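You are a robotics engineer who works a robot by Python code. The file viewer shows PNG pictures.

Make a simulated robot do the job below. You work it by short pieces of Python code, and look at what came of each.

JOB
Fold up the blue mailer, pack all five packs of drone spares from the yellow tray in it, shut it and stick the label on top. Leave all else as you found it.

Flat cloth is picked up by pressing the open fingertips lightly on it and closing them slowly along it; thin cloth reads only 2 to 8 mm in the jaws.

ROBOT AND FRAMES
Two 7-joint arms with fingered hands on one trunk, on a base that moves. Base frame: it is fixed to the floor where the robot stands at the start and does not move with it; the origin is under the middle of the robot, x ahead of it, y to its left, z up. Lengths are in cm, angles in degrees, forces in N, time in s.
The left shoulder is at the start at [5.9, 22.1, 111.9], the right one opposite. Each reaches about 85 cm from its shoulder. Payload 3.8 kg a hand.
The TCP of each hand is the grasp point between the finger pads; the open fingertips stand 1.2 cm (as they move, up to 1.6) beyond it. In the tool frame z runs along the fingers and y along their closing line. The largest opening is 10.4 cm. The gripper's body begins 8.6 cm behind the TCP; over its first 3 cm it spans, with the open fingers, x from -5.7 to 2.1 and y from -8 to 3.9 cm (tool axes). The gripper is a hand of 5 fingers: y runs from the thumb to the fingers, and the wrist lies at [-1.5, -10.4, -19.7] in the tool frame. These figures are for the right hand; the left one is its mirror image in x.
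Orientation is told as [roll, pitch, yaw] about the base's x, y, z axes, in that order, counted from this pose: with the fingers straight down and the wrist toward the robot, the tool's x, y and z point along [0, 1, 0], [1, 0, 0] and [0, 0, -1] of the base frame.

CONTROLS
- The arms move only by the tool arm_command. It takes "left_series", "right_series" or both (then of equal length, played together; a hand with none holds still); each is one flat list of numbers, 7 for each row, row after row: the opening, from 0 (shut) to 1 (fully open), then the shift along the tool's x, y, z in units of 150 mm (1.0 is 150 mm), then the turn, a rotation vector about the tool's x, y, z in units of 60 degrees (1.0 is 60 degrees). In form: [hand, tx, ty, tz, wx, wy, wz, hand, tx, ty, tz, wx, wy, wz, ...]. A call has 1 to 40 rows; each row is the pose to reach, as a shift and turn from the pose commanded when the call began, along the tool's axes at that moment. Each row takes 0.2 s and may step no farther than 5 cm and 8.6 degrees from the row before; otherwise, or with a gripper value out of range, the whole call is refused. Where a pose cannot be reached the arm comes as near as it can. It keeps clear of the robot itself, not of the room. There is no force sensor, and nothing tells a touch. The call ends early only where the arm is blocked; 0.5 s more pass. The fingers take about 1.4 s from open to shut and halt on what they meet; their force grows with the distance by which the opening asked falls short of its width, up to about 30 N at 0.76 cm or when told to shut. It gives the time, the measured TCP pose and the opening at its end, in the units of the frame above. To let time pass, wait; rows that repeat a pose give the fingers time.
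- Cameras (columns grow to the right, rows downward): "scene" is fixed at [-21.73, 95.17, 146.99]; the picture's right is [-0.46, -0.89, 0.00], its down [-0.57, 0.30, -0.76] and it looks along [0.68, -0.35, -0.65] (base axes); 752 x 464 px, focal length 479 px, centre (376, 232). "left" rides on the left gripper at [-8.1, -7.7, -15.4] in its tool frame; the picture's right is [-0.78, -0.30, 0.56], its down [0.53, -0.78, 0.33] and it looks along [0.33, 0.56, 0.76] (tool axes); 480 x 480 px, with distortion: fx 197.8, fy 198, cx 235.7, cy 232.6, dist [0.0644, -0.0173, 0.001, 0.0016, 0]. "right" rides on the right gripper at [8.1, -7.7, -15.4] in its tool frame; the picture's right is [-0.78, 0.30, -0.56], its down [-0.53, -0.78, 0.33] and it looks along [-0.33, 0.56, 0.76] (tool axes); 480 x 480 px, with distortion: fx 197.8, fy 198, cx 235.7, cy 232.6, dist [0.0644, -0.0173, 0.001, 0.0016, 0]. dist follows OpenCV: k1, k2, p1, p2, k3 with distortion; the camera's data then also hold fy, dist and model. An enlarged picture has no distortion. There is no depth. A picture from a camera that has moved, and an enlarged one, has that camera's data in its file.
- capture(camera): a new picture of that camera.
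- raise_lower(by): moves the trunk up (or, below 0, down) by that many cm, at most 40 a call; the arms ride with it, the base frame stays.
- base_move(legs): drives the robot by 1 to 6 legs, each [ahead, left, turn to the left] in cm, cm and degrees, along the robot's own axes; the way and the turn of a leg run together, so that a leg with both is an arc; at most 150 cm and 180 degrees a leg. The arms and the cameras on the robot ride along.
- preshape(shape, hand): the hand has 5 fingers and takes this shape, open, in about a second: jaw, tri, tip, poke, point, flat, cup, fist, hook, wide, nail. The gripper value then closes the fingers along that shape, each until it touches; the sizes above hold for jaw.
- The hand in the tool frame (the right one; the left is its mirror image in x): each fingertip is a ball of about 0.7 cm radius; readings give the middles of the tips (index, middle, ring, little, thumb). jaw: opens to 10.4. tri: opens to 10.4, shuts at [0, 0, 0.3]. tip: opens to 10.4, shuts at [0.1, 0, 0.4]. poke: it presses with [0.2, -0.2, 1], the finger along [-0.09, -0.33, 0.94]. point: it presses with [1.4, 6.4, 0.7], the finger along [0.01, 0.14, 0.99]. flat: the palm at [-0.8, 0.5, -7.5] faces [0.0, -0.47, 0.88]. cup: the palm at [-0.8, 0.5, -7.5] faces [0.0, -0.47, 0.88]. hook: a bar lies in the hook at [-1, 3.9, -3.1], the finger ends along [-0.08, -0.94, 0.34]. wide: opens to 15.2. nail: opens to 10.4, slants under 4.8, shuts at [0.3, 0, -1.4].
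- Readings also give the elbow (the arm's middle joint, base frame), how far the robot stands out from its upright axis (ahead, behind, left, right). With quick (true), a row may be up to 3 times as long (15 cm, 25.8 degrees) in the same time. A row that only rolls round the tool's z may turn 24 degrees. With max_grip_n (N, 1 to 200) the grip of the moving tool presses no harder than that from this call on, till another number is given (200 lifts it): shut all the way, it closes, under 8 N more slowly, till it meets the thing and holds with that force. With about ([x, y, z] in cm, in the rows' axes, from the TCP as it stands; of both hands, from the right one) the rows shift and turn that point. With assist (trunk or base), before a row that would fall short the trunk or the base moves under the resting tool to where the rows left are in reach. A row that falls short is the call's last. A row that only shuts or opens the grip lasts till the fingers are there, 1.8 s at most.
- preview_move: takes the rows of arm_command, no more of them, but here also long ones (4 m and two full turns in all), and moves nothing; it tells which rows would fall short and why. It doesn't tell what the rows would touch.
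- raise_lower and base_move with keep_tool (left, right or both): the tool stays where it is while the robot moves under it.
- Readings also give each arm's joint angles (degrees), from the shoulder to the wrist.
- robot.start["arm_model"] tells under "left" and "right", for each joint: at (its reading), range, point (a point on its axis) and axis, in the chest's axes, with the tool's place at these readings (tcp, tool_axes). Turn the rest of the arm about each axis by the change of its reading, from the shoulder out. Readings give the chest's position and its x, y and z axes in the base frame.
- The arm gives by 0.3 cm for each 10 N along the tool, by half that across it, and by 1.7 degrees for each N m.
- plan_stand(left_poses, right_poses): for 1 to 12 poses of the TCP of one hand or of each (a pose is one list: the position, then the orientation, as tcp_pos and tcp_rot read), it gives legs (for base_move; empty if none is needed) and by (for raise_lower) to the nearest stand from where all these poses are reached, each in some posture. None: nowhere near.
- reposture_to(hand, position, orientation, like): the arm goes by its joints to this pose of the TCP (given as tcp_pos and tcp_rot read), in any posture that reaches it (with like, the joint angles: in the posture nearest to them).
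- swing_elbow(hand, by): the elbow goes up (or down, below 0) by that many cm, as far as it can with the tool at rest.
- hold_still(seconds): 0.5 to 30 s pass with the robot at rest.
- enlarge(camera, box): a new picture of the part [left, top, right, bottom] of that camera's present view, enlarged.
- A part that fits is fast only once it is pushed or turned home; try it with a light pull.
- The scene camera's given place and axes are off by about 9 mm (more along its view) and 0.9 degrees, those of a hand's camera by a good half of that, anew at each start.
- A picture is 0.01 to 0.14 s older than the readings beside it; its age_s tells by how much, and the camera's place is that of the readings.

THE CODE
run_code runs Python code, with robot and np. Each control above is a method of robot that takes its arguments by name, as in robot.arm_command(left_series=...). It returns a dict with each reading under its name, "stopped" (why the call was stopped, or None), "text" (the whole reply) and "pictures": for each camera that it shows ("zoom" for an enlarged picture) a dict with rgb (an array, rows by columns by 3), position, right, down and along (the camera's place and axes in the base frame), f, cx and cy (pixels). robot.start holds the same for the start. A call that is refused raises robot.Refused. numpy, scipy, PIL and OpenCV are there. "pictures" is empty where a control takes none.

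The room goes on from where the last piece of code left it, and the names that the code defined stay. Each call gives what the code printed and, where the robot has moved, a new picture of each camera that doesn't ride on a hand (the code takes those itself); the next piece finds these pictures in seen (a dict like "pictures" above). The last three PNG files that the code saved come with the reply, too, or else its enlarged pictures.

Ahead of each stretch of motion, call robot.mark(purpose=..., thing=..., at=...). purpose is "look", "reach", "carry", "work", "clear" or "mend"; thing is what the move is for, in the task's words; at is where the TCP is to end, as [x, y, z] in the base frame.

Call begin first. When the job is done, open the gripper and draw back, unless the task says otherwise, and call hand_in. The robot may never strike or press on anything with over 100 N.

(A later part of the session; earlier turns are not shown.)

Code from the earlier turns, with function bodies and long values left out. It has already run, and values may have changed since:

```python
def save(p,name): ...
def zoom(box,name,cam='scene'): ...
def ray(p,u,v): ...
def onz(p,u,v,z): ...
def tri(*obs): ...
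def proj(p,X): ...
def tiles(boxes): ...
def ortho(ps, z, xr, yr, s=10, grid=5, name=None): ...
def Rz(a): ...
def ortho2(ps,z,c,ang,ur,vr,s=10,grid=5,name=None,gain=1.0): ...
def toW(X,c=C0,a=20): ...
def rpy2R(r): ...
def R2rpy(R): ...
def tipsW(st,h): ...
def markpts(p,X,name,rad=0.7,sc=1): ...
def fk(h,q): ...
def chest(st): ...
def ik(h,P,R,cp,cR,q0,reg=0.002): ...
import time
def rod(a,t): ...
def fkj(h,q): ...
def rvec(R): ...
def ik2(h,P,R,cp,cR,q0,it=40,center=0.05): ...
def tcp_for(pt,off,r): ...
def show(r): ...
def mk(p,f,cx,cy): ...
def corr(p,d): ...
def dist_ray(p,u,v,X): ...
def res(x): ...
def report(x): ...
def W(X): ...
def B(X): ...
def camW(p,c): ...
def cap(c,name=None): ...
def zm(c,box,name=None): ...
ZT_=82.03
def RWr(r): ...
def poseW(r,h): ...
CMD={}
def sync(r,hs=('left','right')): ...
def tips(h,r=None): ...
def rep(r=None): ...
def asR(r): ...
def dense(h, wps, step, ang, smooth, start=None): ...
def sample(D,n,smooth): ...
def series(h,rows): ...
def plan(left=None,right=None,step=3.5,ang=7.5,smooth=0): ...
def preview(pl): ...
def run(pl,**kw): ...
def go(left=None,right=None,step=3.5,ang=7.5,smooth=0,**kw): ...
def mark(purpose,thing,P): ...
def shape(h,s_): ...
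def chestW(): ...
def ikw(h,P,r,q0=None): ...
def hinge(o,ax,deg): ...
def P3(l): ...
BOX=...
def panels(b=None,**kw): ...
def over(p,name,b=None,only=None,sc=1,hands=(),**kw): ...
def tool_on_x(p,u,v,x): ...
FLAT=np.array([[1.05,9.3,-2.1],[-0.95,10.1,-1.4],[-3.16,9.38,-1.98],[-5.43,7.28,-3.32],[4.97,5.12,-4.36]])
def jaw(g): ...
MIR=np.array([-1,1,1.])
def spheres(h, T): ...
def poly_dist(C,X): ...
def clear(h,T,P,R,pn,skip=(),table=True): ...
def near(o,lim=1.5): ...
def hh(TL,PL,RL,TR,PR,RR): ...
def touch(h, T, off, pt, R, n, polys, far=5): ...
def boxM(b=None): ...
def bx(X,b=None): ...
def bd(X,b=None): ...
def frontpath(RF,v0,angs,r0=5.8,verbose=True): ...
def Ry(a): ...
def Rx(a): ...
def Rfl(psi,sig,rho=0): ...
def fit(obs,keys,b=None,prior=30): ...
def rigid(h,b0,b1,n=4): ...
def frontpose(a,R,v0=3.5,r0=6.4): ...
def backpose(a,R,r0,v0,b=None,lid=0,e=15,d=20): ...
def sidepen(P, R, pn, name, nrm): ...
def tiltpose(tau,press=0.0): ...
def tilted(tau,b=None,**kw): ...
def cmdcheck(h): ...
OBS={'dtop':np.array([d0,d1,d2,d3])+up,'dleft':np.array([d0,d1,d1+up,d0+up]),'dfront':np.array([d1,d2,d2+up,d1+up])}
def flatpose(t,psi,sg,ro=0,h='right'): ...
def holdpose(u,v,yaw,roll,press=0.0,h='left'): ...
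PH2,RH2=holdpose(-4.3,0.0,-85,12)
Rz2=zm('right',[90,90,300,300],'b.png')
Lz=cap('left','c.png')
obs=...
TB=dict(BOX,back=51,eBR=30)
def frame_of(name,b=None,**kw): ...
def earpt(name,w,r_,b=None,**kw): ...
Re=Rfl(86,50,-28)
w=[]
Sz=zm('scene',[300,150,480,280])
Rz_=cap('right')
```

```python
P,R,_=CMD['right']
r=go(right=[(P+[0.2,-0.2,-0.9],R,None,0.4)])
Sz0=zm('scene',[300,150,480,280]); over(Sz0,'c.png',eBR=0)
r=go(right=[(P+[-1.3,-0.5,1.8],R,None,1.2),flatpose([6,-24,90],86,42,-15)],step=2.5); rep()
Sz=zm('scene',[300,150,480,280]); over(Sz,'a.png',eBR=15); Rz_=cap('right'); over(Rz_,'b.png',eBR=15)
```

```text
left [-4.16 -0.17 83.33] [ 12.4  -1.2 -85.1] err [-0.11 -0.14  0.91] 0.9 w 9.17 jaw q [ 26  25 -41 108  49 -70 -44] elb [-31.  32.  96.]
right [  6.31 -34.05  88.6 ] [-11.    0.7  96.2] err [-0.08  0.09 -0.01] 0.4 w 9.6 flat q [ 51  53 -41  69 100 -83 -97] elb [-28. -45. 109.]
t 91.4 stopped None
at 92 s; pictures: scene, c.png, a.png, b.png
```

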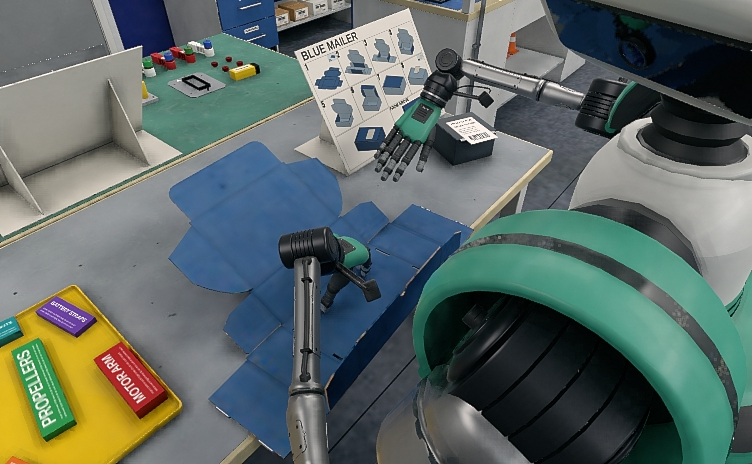

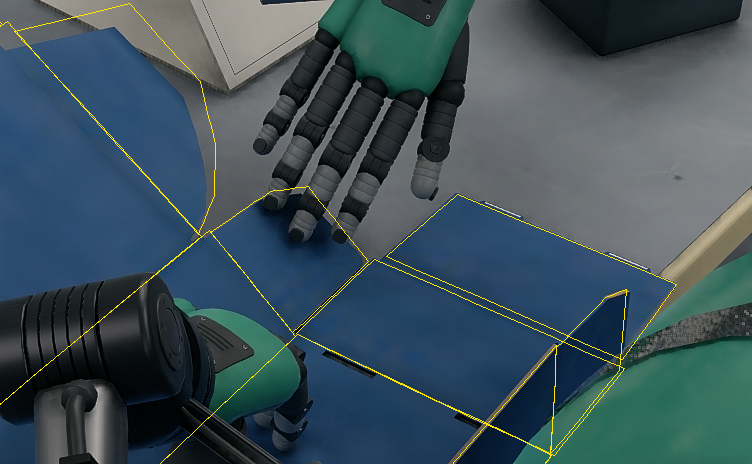

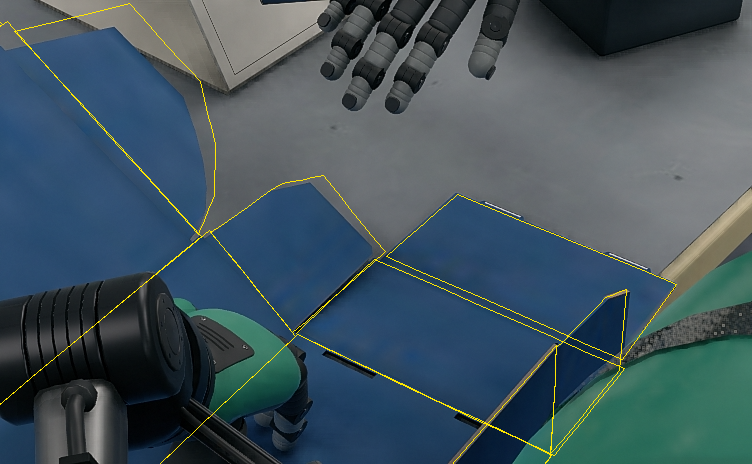

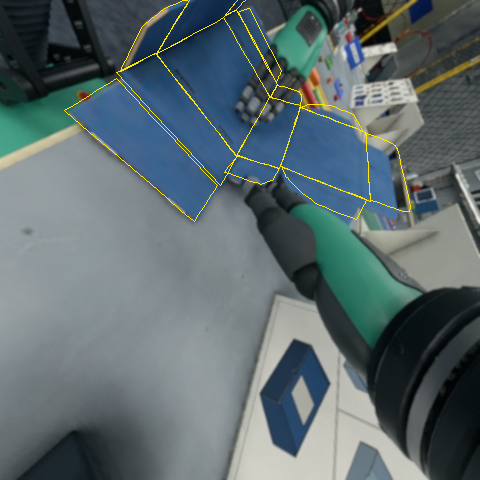

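```python
BOX.update(back=37,lid=-5,eBR=5)
c,Rc=chestW(); shR=c+Rc@np.array([3.97,-22.12,0.02]); print(shR)
CS,RS,LS=spheres('right',FLAT)
def evalb(a,x,dlim):
    psi,sg,ro,r0,v0=x; R=Rfl(psi,sg,ro); t=np.radians(a); nrm=bd([np.sin(t),0,-np.cos(t)]); P,pn,ct=backpose(a,R,r0,v0,e=5 if a<95 else 2,d=dlim)
    e_=sidepen(P,R,pn,'eBR',nrm)[0]; d_=sidepen(P,R,pn,'dR',nrm)[0]; X=P+CS@R.T; tb=(X[:,2]-RS).min()-ZT_; wd=np.linalg.norm(P+R@[-1.5,-10.4,-19.7]-shR)
    return P,R,ct,e_,d_,tb,wd
rng=np.random.default_rng(0); BQ={}; x=np.array([86,26,-5,12,-8.5]); t0=time.time()
for a in (38,48,58,68,78,88,97,106,116,126,136,146):
    rmax=np.interp(a,[38,78,97,106,150],[14,13,9,7.3,7.0]); best=None; xp=x.copy()
    def cost(y):
        P,R,ct,e_,d_,tb,wd=evalb(a,y,40)
        return 6*max(0,0.3-e_)+1.0*max(0,-d_)+5*max(0,0.8-tb)+3*max(0,wd-60.5)+2*max(0,ct[1]-rmax)+2*max(0,5.8-ct[1])+np.sum(((y-xp)/[12,14,16,3.5,1.5])**2)*0.6+0.4*abs(y[4]+8)+(0.6 if ct[0] not in('f0','f1') else 0)+0.3*max(0,-ct[2]-11)
    cb=cost(x)
    for it in range(130):
        y=x+rng.normal(size=5)*[4,5,6,0.8,0.3]*(1 if it<80 else 0.4); cy=cost(y)
        if cy<cb: x,cb=y,cy
    P,R,ct,e_,d_,tb,wd=evalb(a,x,40); BQ[a]=(P,R); print(a,x.round(1),P,ct,e_,d_,round(tb,1),round(wd,1))
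print(time.time()-t0)
```

```text
[-43.19 -22.32 120.56]
38 [84.5 26.6 -7.8 12.4 -8.4] [ 12.8  -16.82  82.03] ('f0', 11.8, -12.6) 0.3 -0.0 3.4 60.1
48 [ 87.1  24.9 -15.5  13.   -8.3] [ 13.34 -16.78  84.79] ('f0', 12.6, -12.1) 1.5 0.0 6.3 59.5
58 [ 88.6  20.5 -20.4  13.1  -8.1] [ 12.69 -16.26  86.48] ('f0', 12.9, -12.1) 2.0 0.0 8.3 58.6
68 [ 91.8  19.4 -23.7  12.5  -7.9] [ 11.35 -16.03  87.61] ('f0', 12.7, -12.1) 2.0 -0.0 9.2 57.6
78 [ 95.3  19.6 -24.9  12.3  -8.2] [  9.61 -16.32  88.8 ] ('f0', 12.6, -11.8) 2.7 0.0 10.2 56.5
88 [103.5  16.9 -23.3  11.1  -8.1] [  7.83 -15.77  87.89] ('f0', 10.6, -9.6) 2.1 0.1 9.6 58.0
97 [105.1  16.3 -25.4   9.3  -8.1] [  6.74 -15.58  86.41] ('f0', 9.0, -9.6) 0.6 0.3 7.9 57.8
106 [ 96.8  25.3 -24.1   7.1  -8. ] [  4.83 -16.87  85.72] ('f0', 7.3, -9.3) 0.4 0.2 6.7 52.8
116 [ 98.7  27.1 -26.6   6.6  -8. ] [  4.21 -16.91  85.65] ('f0', 7.1, -9.5) 0.3 0.4 6.2 52.1
126 [100.7  27.5 -23.5   6.2  -8.1] [  3.04 -17.08  84.94] ('f0', 7.0, -9.6) 0.4 0.6 5.6 52.0
136 [101.5  30.2 -25.4   5.9  -8. ] [  2.41 -17.1   84.67] ('f0', 7.0, -9.5) 0.5 1.0 4.9 51.0
146 [101.7  31.6 -23.7   5.5  -8. ] [  1.53 -17.28  83.83] ('f0', 6.8, -9.5) 0.7 1.2 3.9 50.5
7.647479295730591
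at 92 s; pictures: none, as the robot has not moved
```

```python
PH,RH=holdpose(-8.8,0.0,-85,21)
for a,l in ((120,0),(133,-25),(133,-35)):
    o=clear('left',jaw(1),PH,RH,panels(back=a,lid=l),table=False); print('    ',a,l,{k:o[k] for k in ('back','lid','tuck','front')})
P38,R38=BQ[38]; f38=R38@np.array([0,0.743,0.669]); t38=P38+R38@FLAT[1]; print(t38)
wr=[flatpose([12.5,-24,87.5],84,34,-10),(P38+[0.3,-10,-0.6],R38),(P38+[0.5,-4,-0.8],R38),(P38+[0.3,0,-0.4],R38)]
pl=plan(left=[(PH2+[-0.2,0,1.0],RH2,None,0.9),(PH+[0.3,0,1.6],RH,None,1.6),(PH+[0,0,0.2],RH,None,0.8),(PH+[0,0,-1.05],RH,None,0.5)],right=wr,step=2.2,ang=5)
for P,R,g in pl['right'][::2]: print(near(clear('right',FLAT,P,R,dict(panels(),**OBS)),1.5))
preview(pl)
```

```text
120 0 {'back': (1.4, 'f3'), 'lid': (-2.2, 'wrist'), 'tuck': (-2.3, 'wrist'), 'front': (2.2, 'th')}
     133 -25 {'back': (-0.2, 'f3'), 'lid': (-0.5, 'wrist'), 'tuck': (-0.5, 'wrist'), 'front': (2.2, 'th')}
     133 -35 {'back': (-0.2, 'f3'), 'lid': (-0.3, 'f3'), 'tuck': (2.3, 'wrist'), 'front': (2.2, 'th')}
[13.59 -7.46 86.11]
{}
{}
{}
{}
{'eBR': (0.9, 'th'), 'dR': (1.4, 'f0')}
{'lid': (1.4, 'f0'), 'eBR': (0.5, 'th'), 'dR': (-0.3, 'f0')}
12 rows: right hand would fall short: row 6, 7 (row 6: the arm is stretched; short by 1.0 cm and 1.0 degrees; another posture of the arm reaches the last pose; with assist the robot looks for a place from which the rows are in reach)
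left fingertips at the last pose, as now bent (base frame): [[31.5, 65.4, 81.8], [33.2, 65.6, 82.4], [34.4, 66.2, 83.4], [35.0, 66.8, 85.7], [26.7, 75.3, 82.2]]
right fingertips at the last pose, as now bent (base frame): [[51.3, 70.6, 86.4], [53.0, 72.5, 86.4], [55.3, 72.4, 86.8], [58.2, 70.7, 87.3], [50.0, 65.4, 87.1]]
at 94 s; pictures: scene
```

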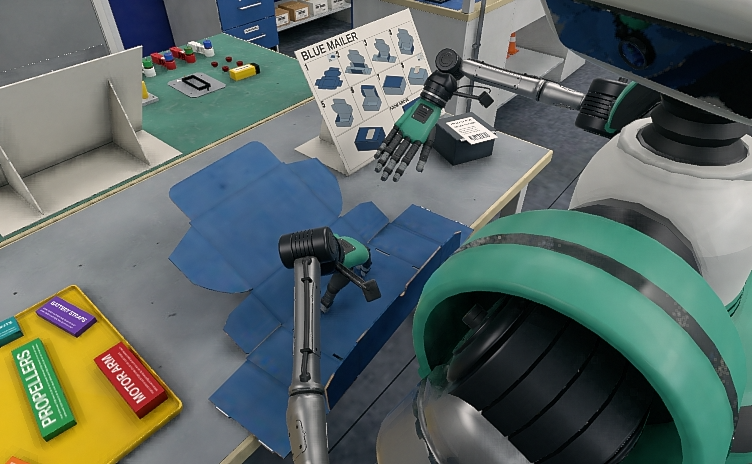

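```python
wr=[flatpose([12,-24,87.5],78,36,-10),flatpose([14,-17.5,85.6],77,32,-8),flatpose([14.3,-12,85.3],80,29,-8),(P38+[0.3,0,-0.4],R38)]
pl=plan(left=[(PH2+[-0.2,0,1.0],RH2,None,0.9),(PH+[0.3,0,1.6],RH,None,1.6),(PH+[0,0,0.2],RH,None,0.8),(PH+[0,0,-1.05],RH,None,0.5)],right=wr,step=2.2,ang=5)
for P,R,g in pl['right'][1::2]: print(near(clear('right',FLAT,P,R,dict(panels(),**OBS)),1.5))
pv=preview(pl)
if 'every row' in pv['text']:
    mark('reach','blue mailer back wall',wr[-1][0])
    r=run(pl); rep(); print(tips('left'))
    Sz=zm('scene',[150,80,520,445]); over(Sz,'a.png'); Rz_=cap('right'); over(Rz_,'b.png')
```

```text
{}
{}
{}
{'eBR': (0.5, 'th'), 'dR': (1.0, 'f0')}
{'lid': (1.4, 'f0'), 'eBR': (0.4, 'th'), 'dR': (-0.5, 'f0')}
11 rows: every row is in reach
left fingertips at the last pose, as now bent (base frame): [[31.5, 65.4, 81.8], [33.2, 65.6, 82.4], [34.4, 66.2, 83.4], [35.0, 66.8, 85.7], [26.7, 75.3, 82.2]]
right fingertips at the last pose, as now bent (base frame): [[51.3, 70.6, 86.4], [53.0, 72.5, 86.4], [55.3, 72.4, 86.8], [58.3, 70.7, 87.3], [50.0, 65.4, 87.1]]
left [-8.77  0.01 82.99] [ 21.   -1.  -84.9] err [-0.17  0.04  0.68] 0.2 w 9.8 jaw q [ 16  31 -44 122  36 -64 -39] elb [-36.  35.  95.]
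right [ 13.11 -16.79  81.85] [ -6.8 -14.9  89.9] err [0.   0.03 0.22] 0.4 w 9.6 flat q [ 58  24 -42  40 100 -75 -99] elb [-20. -32. 105.]
t 98.4 stopped None
[[-8.55 -5.93 82.6 ]
 [-7.1  -5.77 83.17]
 [-5.79 -5.6  84.07]
 [-4.99 -5.28 86.52]
 [-9.01  6.03 82.89]]
at 99 s; pictures: scene, a.png, b.png
```

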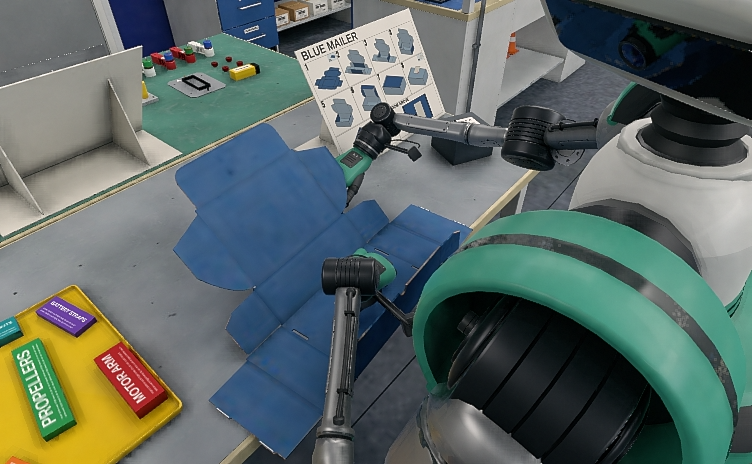

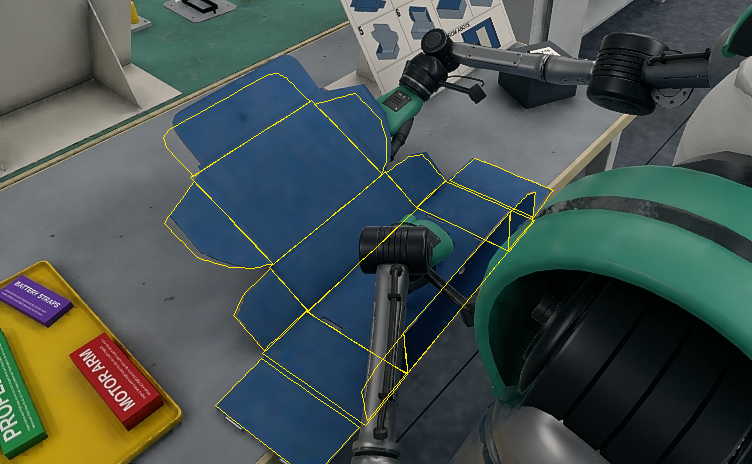

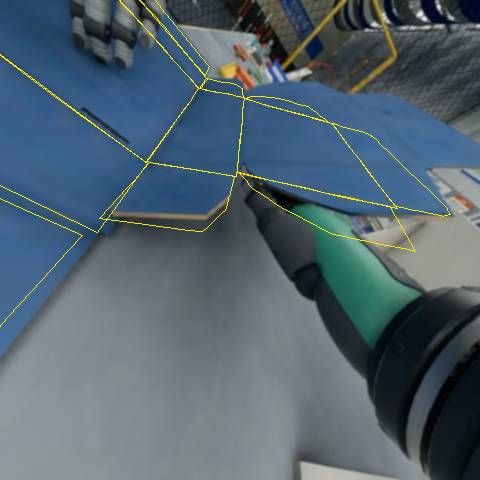

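```python
pl=plan(right=[BQ[a] for a in (48,58,68,78,88,97,106)],step=1.2,ang=4,smooth=1); preview(pl)
mark('work','fold the blue mailer back wall',BQ[106][0])
r=run(pl); rep(); print(tips('right'))
Sz=zm('scene',[150,80,520,445]); over(Sz,'a.png',back=106,lid=0); Rz_=cap('right'); over(Rz_,'b.png',back=106,lid=0); Lz=cap('left'); over(Lz,'c.png',back=106,lid=0)
```

```text
15 rows: every row is in reach
right fingertips at the last pose, as now bent (base frame): [[40.5, 64.7, 89.8], [41.5, 66.9, 90.4], [43.6, 67.6, 91.4], [46.7, 66.8, 92.4], [41.0, 59.3, 89.8]]
left [-8.63  0.01 83.16] [ 21.2  -0.5 -84.8] err [-0.03  0.03  0.85] 0.5 w 9.56 jaw q [ 17  31 -44 122  36 -64 -39] elb [-35.  35.  95.]
right [  5.04 -16.82  85.91] [-22.1 -14.2 112.7] err [0.21 0.06 0.19] 0.8 w 0.01 flat q [  43   41  -40   75  107  -77 -108] elb [-27. -40. 103.]
t 104.2 stopped None
[[  0.11  -9.28  90.12]
 [  1.52  -7.75  90.69]
 [  3.74  -8.    91.63]
 [  6.3   -9.86  92.64]
 [ -1.92 -14.47  90.08]]
at 105 s; pictures: scene, a.png, b.png, c.png
```

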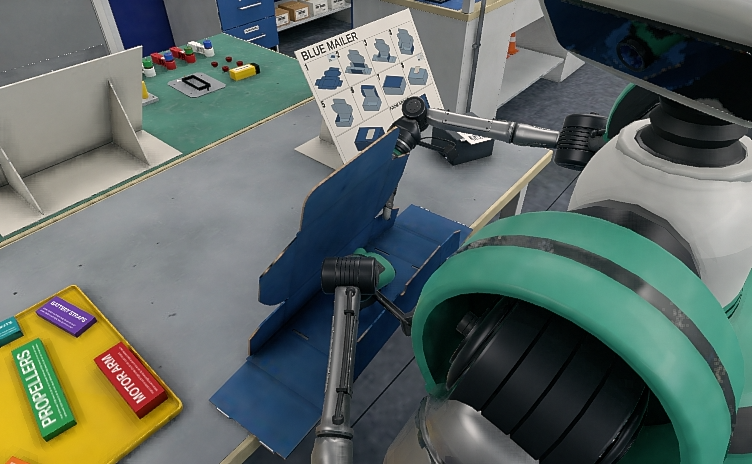

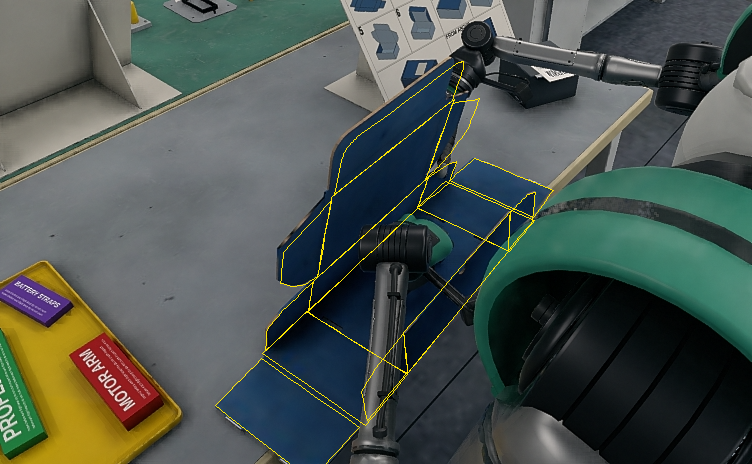

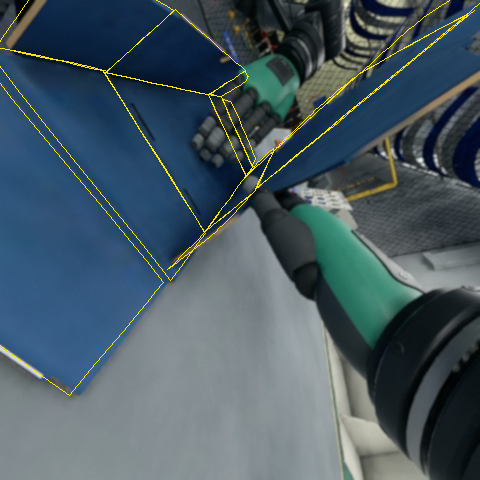

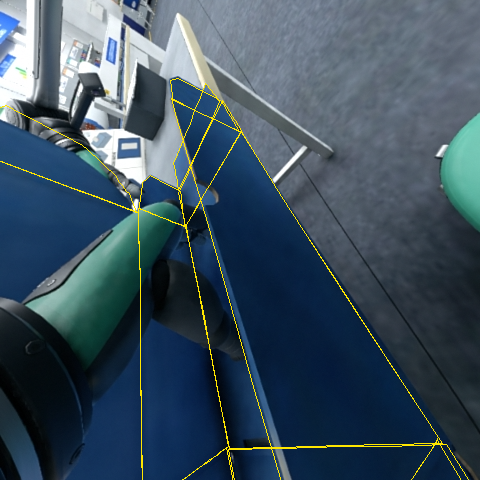

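```python
def low(a,d): t=np.radians(a); return (BQ[a][0]-bd([np.cos(t),0,np.sin(t)])*d,BQ[a][1])
mark('work','fold the blue mailer back wall',BQ[136][0])
r=go(right=[low(116,0.5),low(126,0.7),low(136,0.7)],step=0.5,ang=2); rep(); print(tips('right'),tips('left'))
Sz=zm('scene',[150,80,520,445]); over(Sz,'a.png',back=128,lid=-20); Rz_=cap('right'); over(Rz_,'b.png',back=128,lid=-20); Lz=cap('left'); over(Lz,'c.png',back=128,lid=-20)
```

```text
left [-8.69  0.01 83.11] [ 21.3  -0.3 -84.7] err [-0.08  0.03  0.8 ] 0.7 w 9.56 jaw q [ 17  31 -44 122  36 -64 -39] elb [-35.  35.  95.]
right [  3.18 -16.97  84.63] [-21.5 -10.4 117.3] err [0.27 0.09 0.45] 2.1 w 0.01 flat q [  42   43  -41   78  104  -78 -109] elb [-27. -41. 104.]
t 106.8 stopped None
[[ -2.8   -9.59  88.63]
 [ -1.17  -7.94  88.75]
 [  1.05  -7.95  89.74]
 [  3.69  -9.66  90.9 ]
 [ -4.03 -14.95  88.53]] [[-8.61 -6.05 82.66]
 [-7.   -5.77 83.22]
 [-5.69 -5.61 84.13]
 [-4.9  -5.32 86.59]
 [-9.15  5.86 83.05]]
at 107 s; pictures: scene, a.png, b.png, c.png
```

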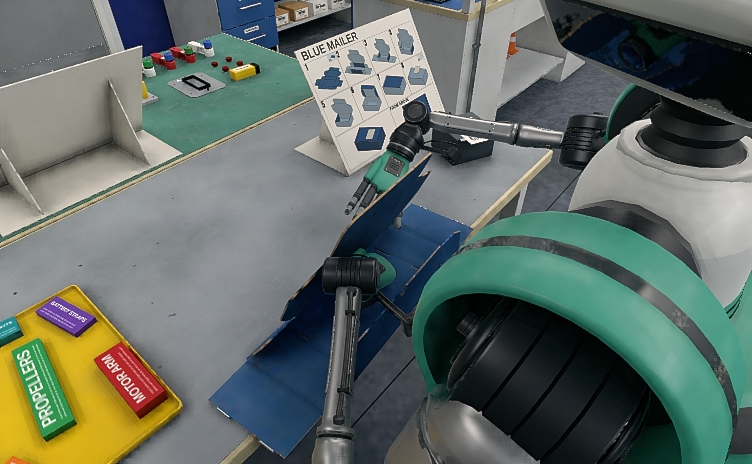

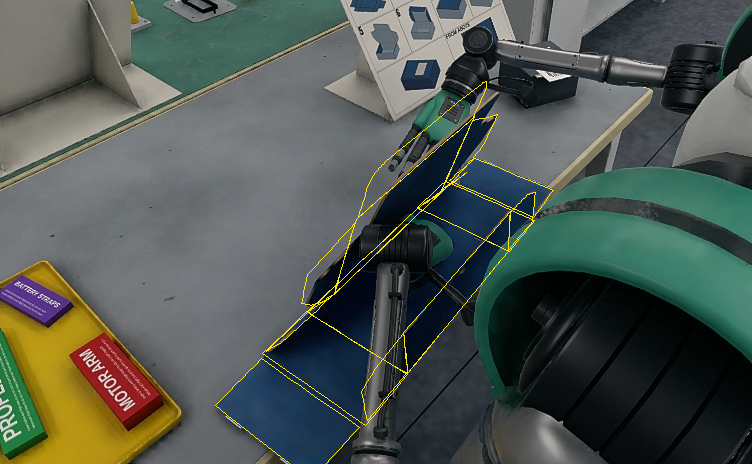

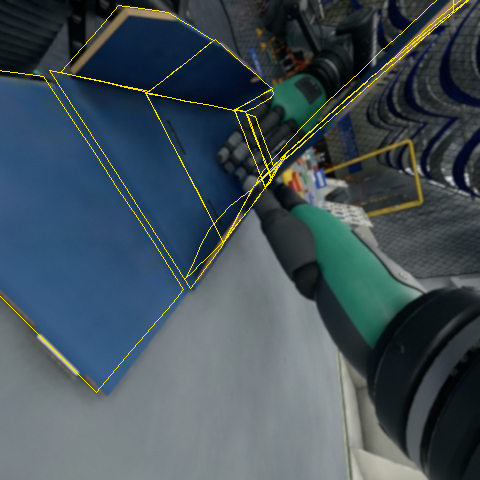

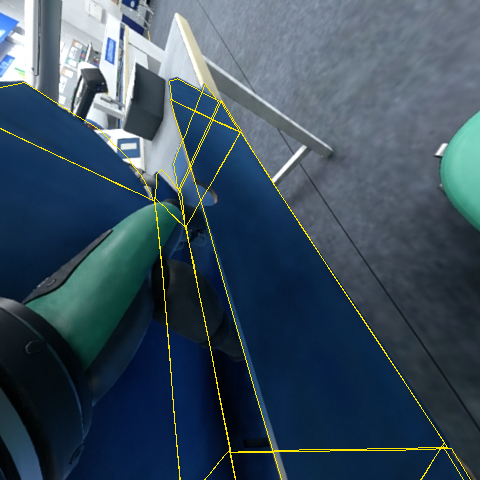

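```python
Sz=zm('scene',[230,280,350,380],'a.png'); Rz2=zm('right',[160,130,320,300],'b.png'); Lz2=zm('left',[110,130,220,240],'c.png')
for a in (115,120,125,130,135): print(a,proj(Sz,panels(back=a)['eBL'][2:5]).round().tolist(),proj(Lz2,panels(back=a,eBR=2)['eBR'][2:5]).round().tolist())
```

```text
115 [[208.0, 294.0], [270.0, 229.0], [382.0, 123.0]] [[182.0, 194.0], [155.0, 220.0], [147.0, 326.0]]
120 [[220.0, 305.0], [283.0, 243.0], [396.0, 137.0]] [[193.0, 186.0], [169.0, 209.0], [163.0, 314.0]]
125 [[231.0, 317.0], [297.0, 257.0], [409.0, 151.0]] [[205.0, 179.0], [184.0, 200.0], [180.0, 303.0]]
130 [[241.0, 329.0], [309.0, 271.0], [422.0, 165.0]] [[218.0, 173.0], [201.0, 191.0], [200.0, 293.0]]
135 [[252.0, 341.0], [321.0, 286.0], [434.0, 180.0]] [[232.0, 167.0], [218.0, 184.0], [220.0, 284.0]]
at 110 s; pictures: a.png, b.png, c.png
```

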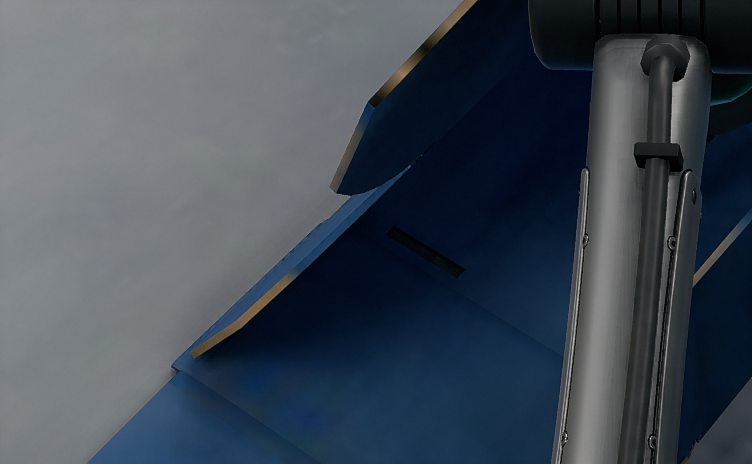

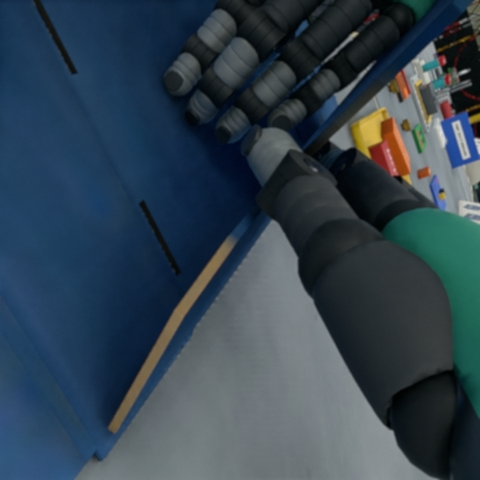

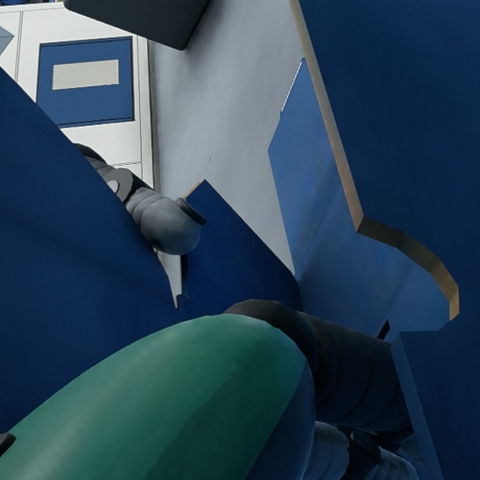

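```python
P,R=low(146,0.7)
r=go(right=[(P+bd([-0.35,0,-0.3]),R)],step=0.45,ang=2); rep(); print(tips('right'),tips('left'))
Sz=zm('scene',[230,280,350,380],'a.png'); Lz2=zm('left',[110,130,220,240],'c.png')
for a in (130,135,140,145): print(a,proj(Sz,panels(back=a)['eBL'][2:5]).round().tolist(),proj(Lz2,panels(back=a,eBR=2)['eBR'][2:5]).round().tolist())
```

```text
left [-8.74 -0.08 83.08] [ 22.   -0.5 -84.9] err [-0.14 -0.05  0.77] 1.1 w 9.6 jaw q [ 16  31 -44 122  35 -64 -39] elb [-36.  35.  95.]
right [  2.05 -17.12  84.09] [-19.5 -11.8 116. ] err [0.29 0.14 0.96] 4.4 w 9.59 flat q [  41   43  -41   79  105  -78 -108] elb [-28. -41. 103.]
t 113.1 stopped None
[[ -3.52  -9.7   87.99]
 [ -1.98  -8.05  88.45]
 [  0.28  -8.11  89.34]
 [  3.07  -9.78  90.38]
 [ -4.95 -15.02  88.3 ]] [[-8.64 -6.07 82.79]
 [-7.08 -5.86 83.23]
 [-5.78 -5.7  84.16]
 [-5.15 -5.38 86.47]
 [-9.11  6.   83.03]]
130 [[241.0, 329.0], [309.0, 271.0], [422.0, 165.0]] [[218.0, 178.0], [201.0, 197.0], [200.0, 299.0]]
135 [[252.0, 341.0], [321.0, 286.0], [434.0, 180.0]] [[232.0, 173.0], [218.0, 190.0], [221.0, 290.0]]
140 [[261.0, 354.0], [333.0, 300.0], [446.0, 196.0]] [[246.0, 169.0], [236.0, 184.0], [242.0, 282.0]]
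145 [[270.0, 366.0], [343.0, 315.0], [456.0, 211.0]] [[261.0, 166.0], [255.0, 180.0], [264.0, 276.0]]
at 114 s; pictures: scene, a.png, c.png
```

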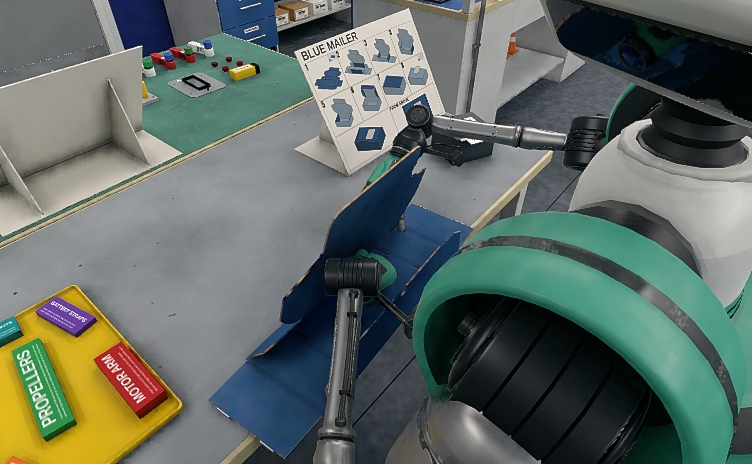

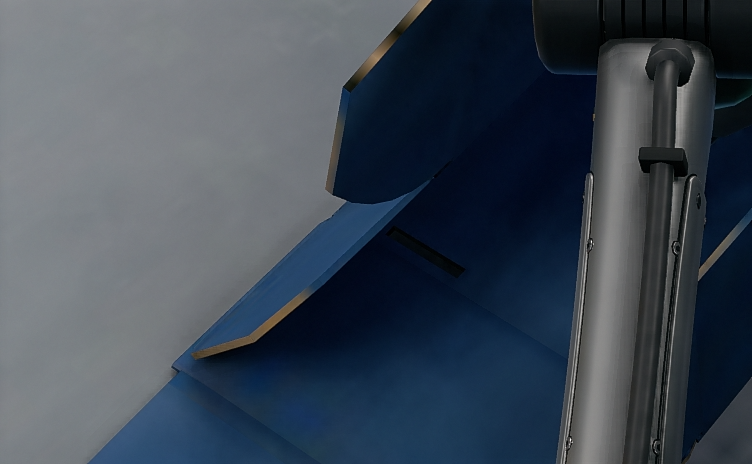

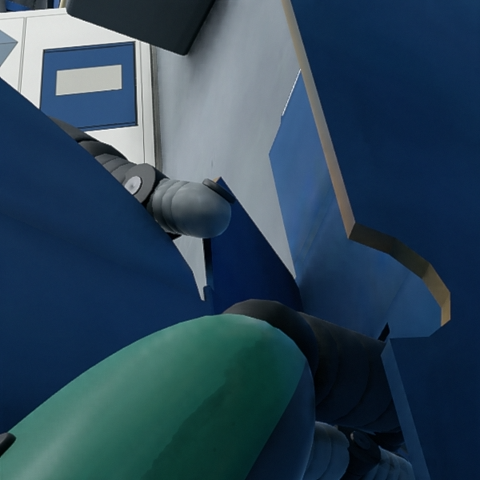

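```python
P88,R88=BQ[88]
w=[low(126,0.7),low(106,0.3),(BQ[97][0]+[1.5,-0.3,-0.6],BQ[97][1]),flatpose([8,-12,90],100,24,-20),flatpose([7,-20,88.5],96,36,-10)]
for P,R in w[2:]: print(near(clear('right',FLAT,P,R,dict(panels(back=84,lid=-22,dR=15),**OBS)),2),ikw('right',P,R)[1].round(1))
```

```text
{'back': (-0.0, 'f0'), 'lid': (-0.8, 'f0'), 'eBR': (-0.1, 'th'), 'dR': (-1.0, 'f0')} 0.0
{'eBR': (1.9, 'th')} 0.0
{} 0.0
at 114 s; pictures: none, as the robot has not moved
```

```python
w[2]=(BQ[97][0]+[2.6,-0.3,-0.6],BQ[97][1])
mark('clear','blue mailer back wall',w[-1][0])
r=go(right=[w[0]+(None,0.8),w[1]+(None,1.0),w[2]+(None,1.2)]+w[3:],step=2.5,smooth=1); rep()
Sz=zm('scene',[150,80,520,445]); over(Sz,'a.png',back=85,lid=-20); Rz_=cap('right'); over(Rz_,'b.png',back=85,lid=-20); Lz=cap('left'); over(Lz,'c.png',back=85,lid=-20)
```

```text
left [-8.61  0.02 83.18] [ 21.3  -0.7 -85.2] err [-0.    0.04  0.87] 0.5 w 9.38 jaw q [ 17  31 -44 122  36 -64 -39] elb [-36.  35.  95.]
right [  8.35 -30.07  86.07] [ -8.1  -5.7 102.8] err [-0.11 -0.25  0.06] 0.2 w 0.0 flat q [  59   40  -45   49  100  -90 -107] elb [-23. -40. 108.]
t 117.1 stopped None
at 118 s; pictures: scene, a.png, b.png, c.png
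```

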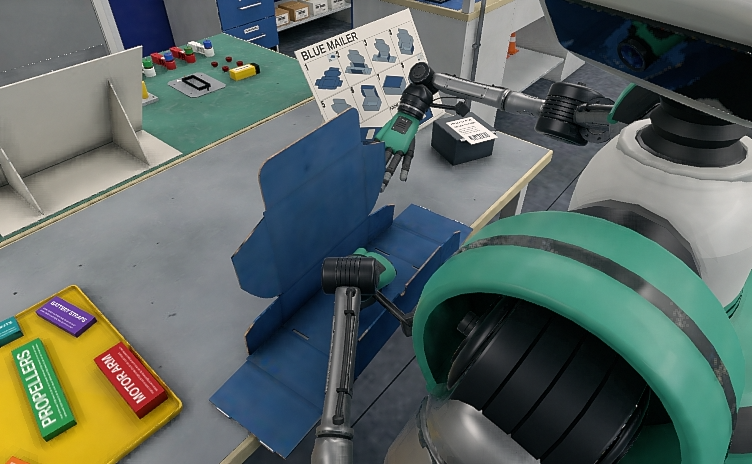

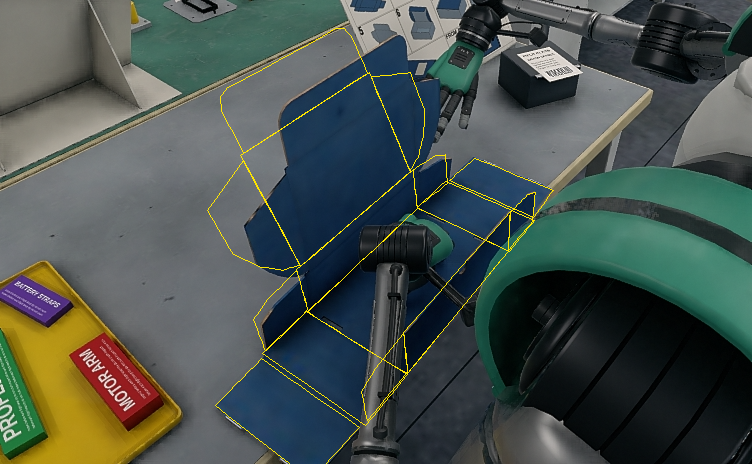

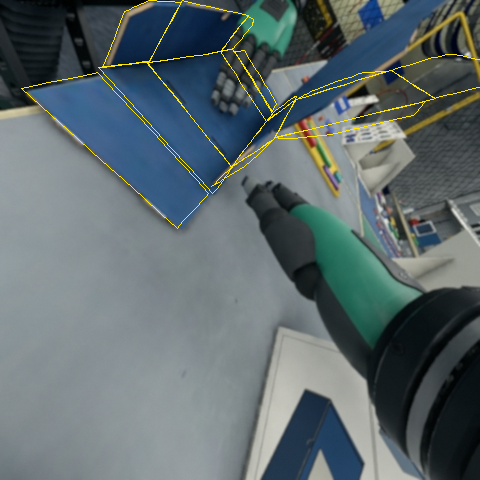

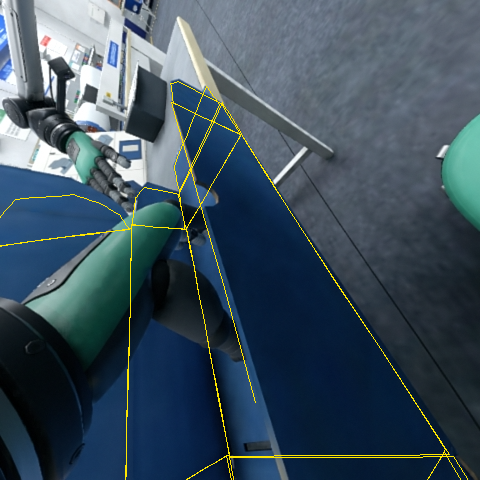

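```python
Sa=zm('scene',[215,190,345,370],'a.png'); Sb=zm('scene',[330,100,480,270],'b.png'); Rz2=zm('right',[10,0,330,240],'c.png')
```

```text
at 120 s; pictures: a.png, b.png, c.png
```

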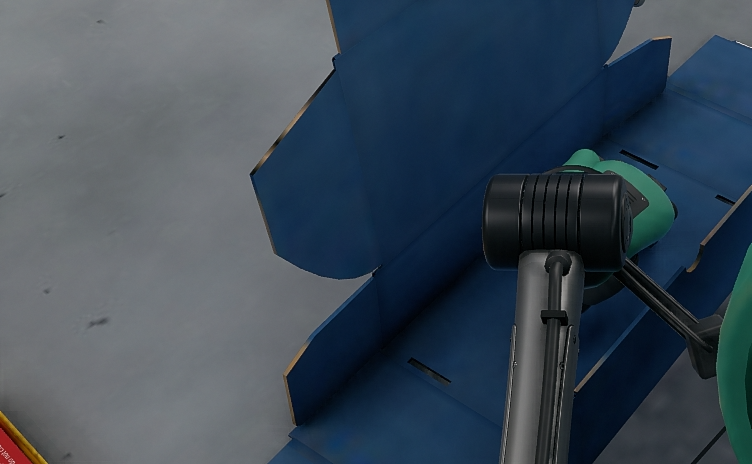

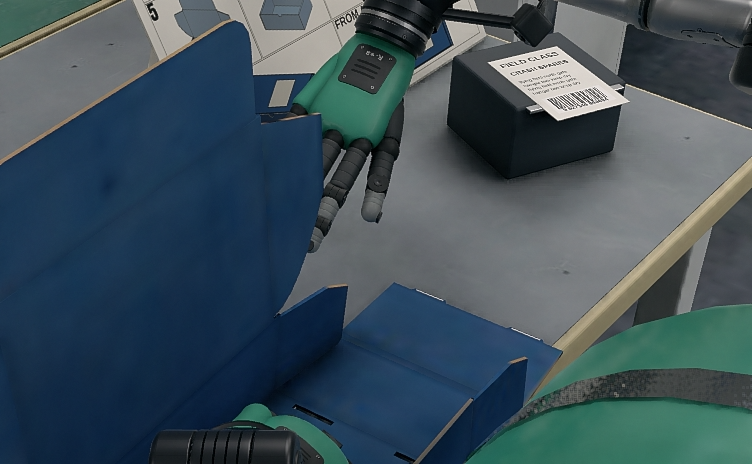

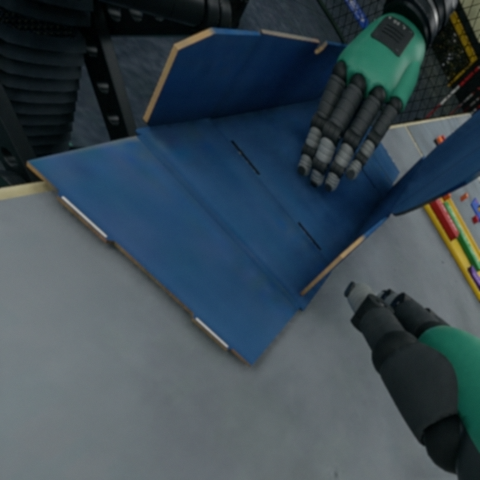

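```python
obs=[(Sa,'eBL',2,286,376),(Sa,'eBL',3,308,341),(Sa,'back',2,374,273),(Sa,'lid',2,334,57),(Sa,'dL',4,252,174),(Sa,'dL',3,274,253),(Sa,'sL',2,289,434),(Sb,'eBR',2,347,285),(Sb,'eBR',3,327,287),(Sb,'back',1,276,314),(Sb,'iR',2,395,283),(Sb,'iR',1,563,351),(Sb,'eFR',2,527,358),(Sb,'front',1,473,399),(Sb,'dR',4,321,114),(Rz2,'iR',2,256,364),(Rz2,'iR',1,27,162),(Rz2,'eFR',2,176,44),(Rz2,'eBR',2,362,238)]
BOX.update(back=95,lid=-13,eBR=3); BOX.update(fit(obs,['u','v','yaw','back','lid','front','eBR','eBL','dR','dL','eFR']))
def earpath(h,name,es,x0,w0=6.3,r0=3.4,others=None,seed=0,hold=None):
    T=FLAT; CSh,RSh,LSh=spheres(h,T); off=FLAT[1]*(MIR if h=='left' else 1); rng=np.random.default_rng(seed); x=np.array(x0,float); out={}
    c,Rc=chestW(); sh=c+Rc@np.array([3.97,22.1 if h=='left' else -22.1,0]); S=name[-1]
    HO=None
    if hold: C2,R2,_=spheres('left' if h=='right' else 'right',jaw(1)); HO=(hold[0]+C2@hold[1].T,R2)
    for e in es:
        pn=panels(**{name:e},**(others or {})); Q=pn[name]; xp=x.copy()
        obst=[pn[k] for k in ('front','back','lid','d'+S,'eF'+S,'eB'+S) if k!=name]
        def ev(y):
            R=Rfl(y[0],y[1],y[2]) if h=='right' else Rfl(-y[0],y[1],-y[2]); pt,n=earpt(name,y[3],y[4],**{name:e},**(others or {})); P=pt-R@off; Cw=CSh@R.T; n=-n
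            d=poly_dist(P+n*0+Cw,Q); sd=(P+Cw-Q[0])@n; lat=np.sqrt(np.maximum(d*d-sd*sd,0)); need=np.where(lat<RSh,np.sqrt(np.maximum(RSh**2-lat**2,0))+0.08-sd,-99); i=need.argmax(); P=P+n*need[i]; X=P+Cw
            ew=(Q[1]-Q[0])/np.linalg.norm(Q[1]-Q[0]); cw=(X[i]-Q[0])@ew; cz=X[i,2]-82.2
            cl=min((poly_dist(X,O)-RSh).min() for O in obst); tb=(X[:,2]-RSh).min()-82.3; wd=np.linalg.norm(P+R@np.array([1.5 if h=='left' else -1.5,-10.4,-19.7])-sh)
            hd=9 if HO is None else (np.linalg.norm(X[:,None]-HO[0][None],axis=2)-RSh[:,None]-HO[1][None]).min()
            return P,R,str(LSh[i]),cw,cz,cl,tb,wd,hd
        def cost(y):
            P,R,l,cw,cz,cl,tb,wd,hd=ev(y)
            return 4*max(0,0.9-cl)+4*max(0,1.0-tb)+2*max(0,wd-59)+1*max(0,31-wd)+2*max(0,5.3-cw)+2*max(0,cw-6.6)+1.0*abs(cz-r0)+3*max(0,2-hd)+np.sum(((y-xp)/[14,12,16,2,2])**2)*0.5+0.05*max(0,y[1]-62)+0.03*max(0,abs(y[2])-35)+0.1*max(0,y[0]-110)
        cb=cost(x)
        for it in range(110):
            y=x+rng.normal(size=5)*[6,5,7,0.5,0.5]*(1 if it<70 else 0.4); cy=cost(y)
            if cy<cb: x,cb=y,cy
        P,R,l,cw,cz,cl,tb,wd,hd=ev(x); out[e]=(P,R); print(e,x.round(1),P+R@off,l,np.round([cw,cz,cl,tb,wd,hd],1))
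    return out
PH3,RH3=holdpose(-8.0,3.5,-82,3)
t0=time.time()
EB=earpath('right','eBR',(-8,15,38,60,82,102,116,128),[98,42,-15,6.3,3.4],hold=(PH3,RH3))
EF=earpath('right','eFR',(-8,15,38,60,82,102,116,128),[60,45,10,6.3,3.4],others=dict(eBR=85),hold=(PH3,RH3)); print(time.time()-t0)
```

```text
{'u': -8.05, 'v': -0.82, 'yaw': 5.58, 'back': 92.01, 'lid': -3.36, 'front': 92.98, 'eBR': 9.55, 'eBL': 2.0, 'dR': 0.7, 'dL': -0.61, 'eFR': -0.68} res [0.13 0.33 0.29 0.13 0.13 0.2  0.26 0.11 0.25 0.19 0.24 0.14 0.1  0.04 0.03 0.41 0.08 0.25 1.94]
-8 [102.8  40.9 -17.1   5.8   2.5] [  5.34 -17.45  84.84] f0 [ 7.5  3.5  5.7  1.8 58.5 16.4]
15 [106.4  42.  -16.3   4.6   3.1] [  2.47 -17.35  85.33] f0 [ 6.5  3.4  4.3  2.3 56.4 15.2]
38 [105.5  41.8 -16.5   4.    3.2] [  0.13 -16.46  85.31] f0 [ 6.2  3.4  3.1  2.3 53.9 13.7]
60 [104.3  36.6 -16.5   5.3   3.5] [ -2.6  -16.19  85.54] f1 [ 5.3  3.3  3.2  2.5 52.3 12.8]
82 [104.5  36.9 -19.4   5.3   3.6] [ -3.69 -14.47  85.58] f1 [ 5.3  3.4  1.9  2.6 50.8 10.9]
102 [105.6  35.3 -24.9   7.3   2.4] [ -6.14 -12.96  84.33] f2 [ 5.3  3.4  2.3  1.2 49.5  9. ]
116 [105.6  35.3 -24.9   7.3   2.4] [ -6.2  -11.59  84.33] f2 [ 5.5  3.4  2.   1.2 49.1  7.7]
128 [109.5  36.4 -13.5   9.9   2.2] [-8.62 -9.58 84.04] f3 [ 5.2  4.3  2.6  1.  47.6  5.6]
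-8 [57.2 32.3 14.8  6.4  3.4] [-15.92 -20.45  85.7 ] f1 [ 6.4  3.5  5.8  2.7 31.  18.7]
15 [56.7 33.9 15.7  6.3  3.5] [-13.4  -20.18  85.6 ] f1 [ 6.3  3.4  4.9  2.6 31.5 17.5]
38 [53.3 33.  16.3  6.3  3.6] [-11.1  -19.14  85.6 ] f1 [ 6.3  3.4  4.1  2.5 31.5 15.9]
60 [51.5 31.9 16.7  6.6  3.7] [ -9.19 -17.48  85.61] f1 [ 6.6  3.4  3.   2.5 31.6 13.7]
82 [55.  31.  15.3  7.4  2.8] [ -7.59 -15.63  84.59] f0 [ 5.4  3.4  1.4  1.5 33.9 11.7]
102 [67.2 30.1 13.9  7.4  2.9] [ -7.41 -13.27  84.66] f0 [ 5.4  3.4  0.5  1.6 37.3  9.6]
116 [78.2 24.9 13.8  8.2  3. ] [ -7.1  -11.11  84.81] f0 [ 6.2  3.5 -0.4  1.7 41.9  7.4]
128 [94.2 22.7 11.3  8.5  3. ] [-7.77 -9.2  84.81] f0 [ 6.4  3.4 -0.6  1.7 47.   5.6]
9.905965089797974
at 120 s; pictures: none, as the robot has not moved
```

```python
def earpose(h,name,e,y,others=None,hold=None,qs=None):
    CSh,RSh,LSh=spheres(h,FLAT); off=FLAT[1]*(MIR if h=='left' else 1); S=name[-1]; kw=dict(others or {},**{name:e})
    pn=panels(**kw); Q=pn[name]; R=Rfl(y[0],y[1],y[2]) if h=='right' else Rfl(-y[0],y[1],-y[2]); pt,n=earpt(name,y[3],y[4],**kw); P=pt-R@off; Cw=CSh@R.T; n=-n
    d=poly_dist(P+Cw,Q); sd=(P+Cw-Q[0])@n; lat=np.sqrt(np.maximum(d*d-sd*sd,0)); need=np.where(lat<RSh,np.sqrt(np.maximum(RSh**2-lat**2,0))+0.08-sd,-99); i=need.argmax(); P=P+n*need[i]; X=P+Cw
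    ew=(Q[1]-Q[0])/np.linalg.norm(Q[1]-Q[0]); q,er,_,mg=ikw(h,P,R,qs)
    hd=(hh(jaw(1),*hold,FLAT,P,R) if h=='right' else hh(FLAT,P,R,jaw(1),*hold)) if hold else None
    print(e,P+R@off,LSh[i],'w %.1f z %.1f'%((X[i]-Q[0])@ew,X[i,2]-82.2),near(clear(h,FLAT,P,R,dict(pn,**OBS),skip=(name,)),1.6),round(er,1),round(mg),hd)
    return P,R
EB={e:earpose('right','eBR',e,y,hold=(PH3,RH3)) for e,y in {0:(104,42,-15,4.6,2.8),20:(105,43,-12,4.6,3),42:(103,44,-8,5.0,3),64:(98,46,-3,5.8,3.1),86:(88,48,0,6.2,3.1),105:(76,50,0,6.2,3.1),118:(67,51,0,6.2,3.1),128:(61,52,0,6.2,3.1)}.items()}
EF={e:earpose('right','eFR',e,y,others=dict(eBR=88),hold=(PH3,RH3)) for e,y in {-12:(52,40,15,6.4,3.2),15:(54,41,14,6.4,3.2),40:(60,43,10,6.3,3.1),64:(74,46,4,6.2,3.1),86:(90,48,0,6.2,3.1),105:(104,50,0,6.3,3.1),118:(112,51,3,6.4,3.1),128:(117,52,6,6.5,3.1)}.items()}
for e in (110,128): print(near(clear('left',jaw(1),PH3,RH3,panels(eBR=e,eFR=e),skip=('base',),table=False),3))
```

```text
0 [  4.22 -16.8   85.09] f0 w 6.0 z 3.2 {} 0.0 29 (15.4, 'f3', 'f1')
20 [  2.01 -17.41  85.21] f0 w 6.5 z 3.4 {} 0.0 30 (15.1, 'f3', 'f1')
42 [ -0.64 -17.27  85.12] f0 w 7.1 z 3.4 {} 0.0 33 (14.3, 'f2', 'f1')
64 [ -3.26 -16.18  85.13] f0 w 7.9 z 3.6 {} 0.0 38 (12.7, 'f1', 'f1')
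86 [ -4.71 -14.27  85.08] f1 w 6.2 z 2.9 {} 0.0 39 (10.6, 'f1', 'f1')
105 [ -4.97 -12.22  85.08] f1 w 6.2 z 2.9 {} 0.0 28 (8.5, 'f1', 'f1')
118 [ -4.76 -10.83  85.09] f1 w 6.2 z 2.9 {} 0.0 22 (6.9, 'f1', 'f0')
128 [-4.38 -9.8  85.11] f1 w 6.2 z 2.9 {} 0.0 19 (5.6, 'f1', 'f0')
-12 [-16.37 -20.32  85.5 ] f1 w 6.4 z 3.3 {} 0.0 4 (18.7, 'f0', 'f1')
15 [-13.36 -20.31  85.35] f1 w 6.4 z 3.1 {} 0.0 8 (17.6, 'f0', 'f1')
40 [-10.94 -19.01  85.12] f1 w 6.3 z 2.9 {} 0.0 14 (15.7, 'f0', 'f1')
64 [ -9.35 -16.94  85.02] f1 w 6.2 z 2.8 {} 0.0 22 (13.4, 'f0', 'f1')
86 [ -8.67 -14.66  84.98] f1 w 6.2 z 2.8 {'eBR': (1.0, 'f2')} 0.0 32 (11.0, 'f0', 'f1')
105 [ -8.72 -12.56  84.97] f1 w 6.3 z 2.8 {'eBR': (-0.6, 'f2')} 0.0 39 (8.9, 'f1', 'f2')
118 [ -9.13 -11.16  84.98] f1 w 6.4 z 2.8 {'eBR': (-0.8, 'f3')} 0.0 35 (7.2, 'f1', 'f2')
128 [ -9.57 -10.22  85.  ] f0 w 4.4 z 3.8 {'eBR': (0.2, 'f3')} 0.0 33 (6.3, 'f1', 'f2')
{'back': (2.0, 'f3'), 'lid': (2.0, 'f3'), 'dL': (2.6, 'wrist'), 'sL': (1.7, 'th')}
{'back': (2.0, 'f3'), 'lid': (2.0, 'f3'), 'dL': (2.6, 'wrist'), 'sL': (1.7, 'th')}
at 120 s; pictures: none, as the robot has not moved
```

```python
EB={e:earpose('right','eBR',e,y,hold=(PH,RH)) for e,y in {0:(104,42,-15,4.6,2.9),20:(105,43,-12,4.4,3),42:(104,44,-8,4.5,3),64:(99,46,-3,4.9,3.1),86:(88,48,0,5.8,3.1),105:(77,50,0,6.0,3.1),118:(70,51,0,6.0,3.1),128:(66,52,0,6.0,3.1)}.items()}
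fd=np.array([0,0.743,0.669])
P,R=EB[128]; back=(P-R@fd*3.0+bd([-0.9,-0.9,-1.2]),R); out=flatpose([-8.5,-19,92],68,46,5)
pl=plan(right=[EB[0]+(None,2.0)]+[EB[e] for e in (20,42,64,86,105,118,128)],step=1.3,ang=5,smooth=1); preview(pl)
mark('work','fold the blue mailer right back ear',EB[128][0])
r=run(pl); rep()
Sb=zm('scene',[330,150,480,300]); over(Sb,'a.png',eBR=128)
r=go(right=[back+(None,1.3),out],step=2.2)
Sb=zm('scene',[330,150,480,300]); over(Sb,'b.png',eBR=85); Lz=cap('left'); over(Lz,'c.png',eBR=85)
```

```text
0 [  4.22 -16.8   85.19] f0 w 6.0 z 3.3 {} 0.0 29 (13.2, 'f3', 'f1')
20 [  2.06 -17.21  85.21] f0 w 6.3 z 3.4 {} 0.0 30 (12.3, 'f2', 'f1')
42 [ -0.37 -16.85  85.13] f0 w 6.6 z 3.5 {} 0.0 32 (10.8, 'f2', 'f1')
64 [ -2.5  -15.7   85.16] f1 w 4.9 z 3.0 {} 0.0 37 (9.0, 'f2', 'f1')
86 [ -4.32 -14.2   85.1 ] f1 w 5.8 z 2.9 {} 0.0 40 (7.1, 'f2', 'f1')
105 [ -4.77 -12.26  85.09] f1 w 6.0 z 2.9 {} 0.0 29 (5.2, 'f1', 'f0')
118 [ -4.57 -10.9   85.1 ] f1 w 6.0 z 2.9 {} 0.0 24 (3.6, 'f1', 'f0')
128 [-4.21 -9.91 85.12] f1 w 6.0 z 2.9 {} 0.0 22 (2.6, 'f1', 'f0')
19 rows: every row is in reach
right fingertips at the last pose, as now bent (base frame): [[35.1, 62.6, 86.3], [37.5, 63.5, 85.6], [39.7, 62.7, 86.2], [41.7, 60.5, 87.5], [32.3, 59.2, 89.2]]
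left [-8.59 -0.33 83.33] [ 21.3  -1.4 -85.2] err [ 0.02 -0.3   1.02] 0.7 w 9.26 jaw q [ 17  31 -44 122  37 -63 -39] elb [-35.  35.  95.]
right [ -9.3  -18.82  85.35] [ 0.  10.  65.9] err [-0.07  0.02 -0.14] 0.1 w 0.0 flat q [ 35  67 -50 122  74 -62 -21] elb [-34. -49. 109.]
t 126.6 stopped None
at 129 s; pictures: scene, a.png, b.png, c.png
```

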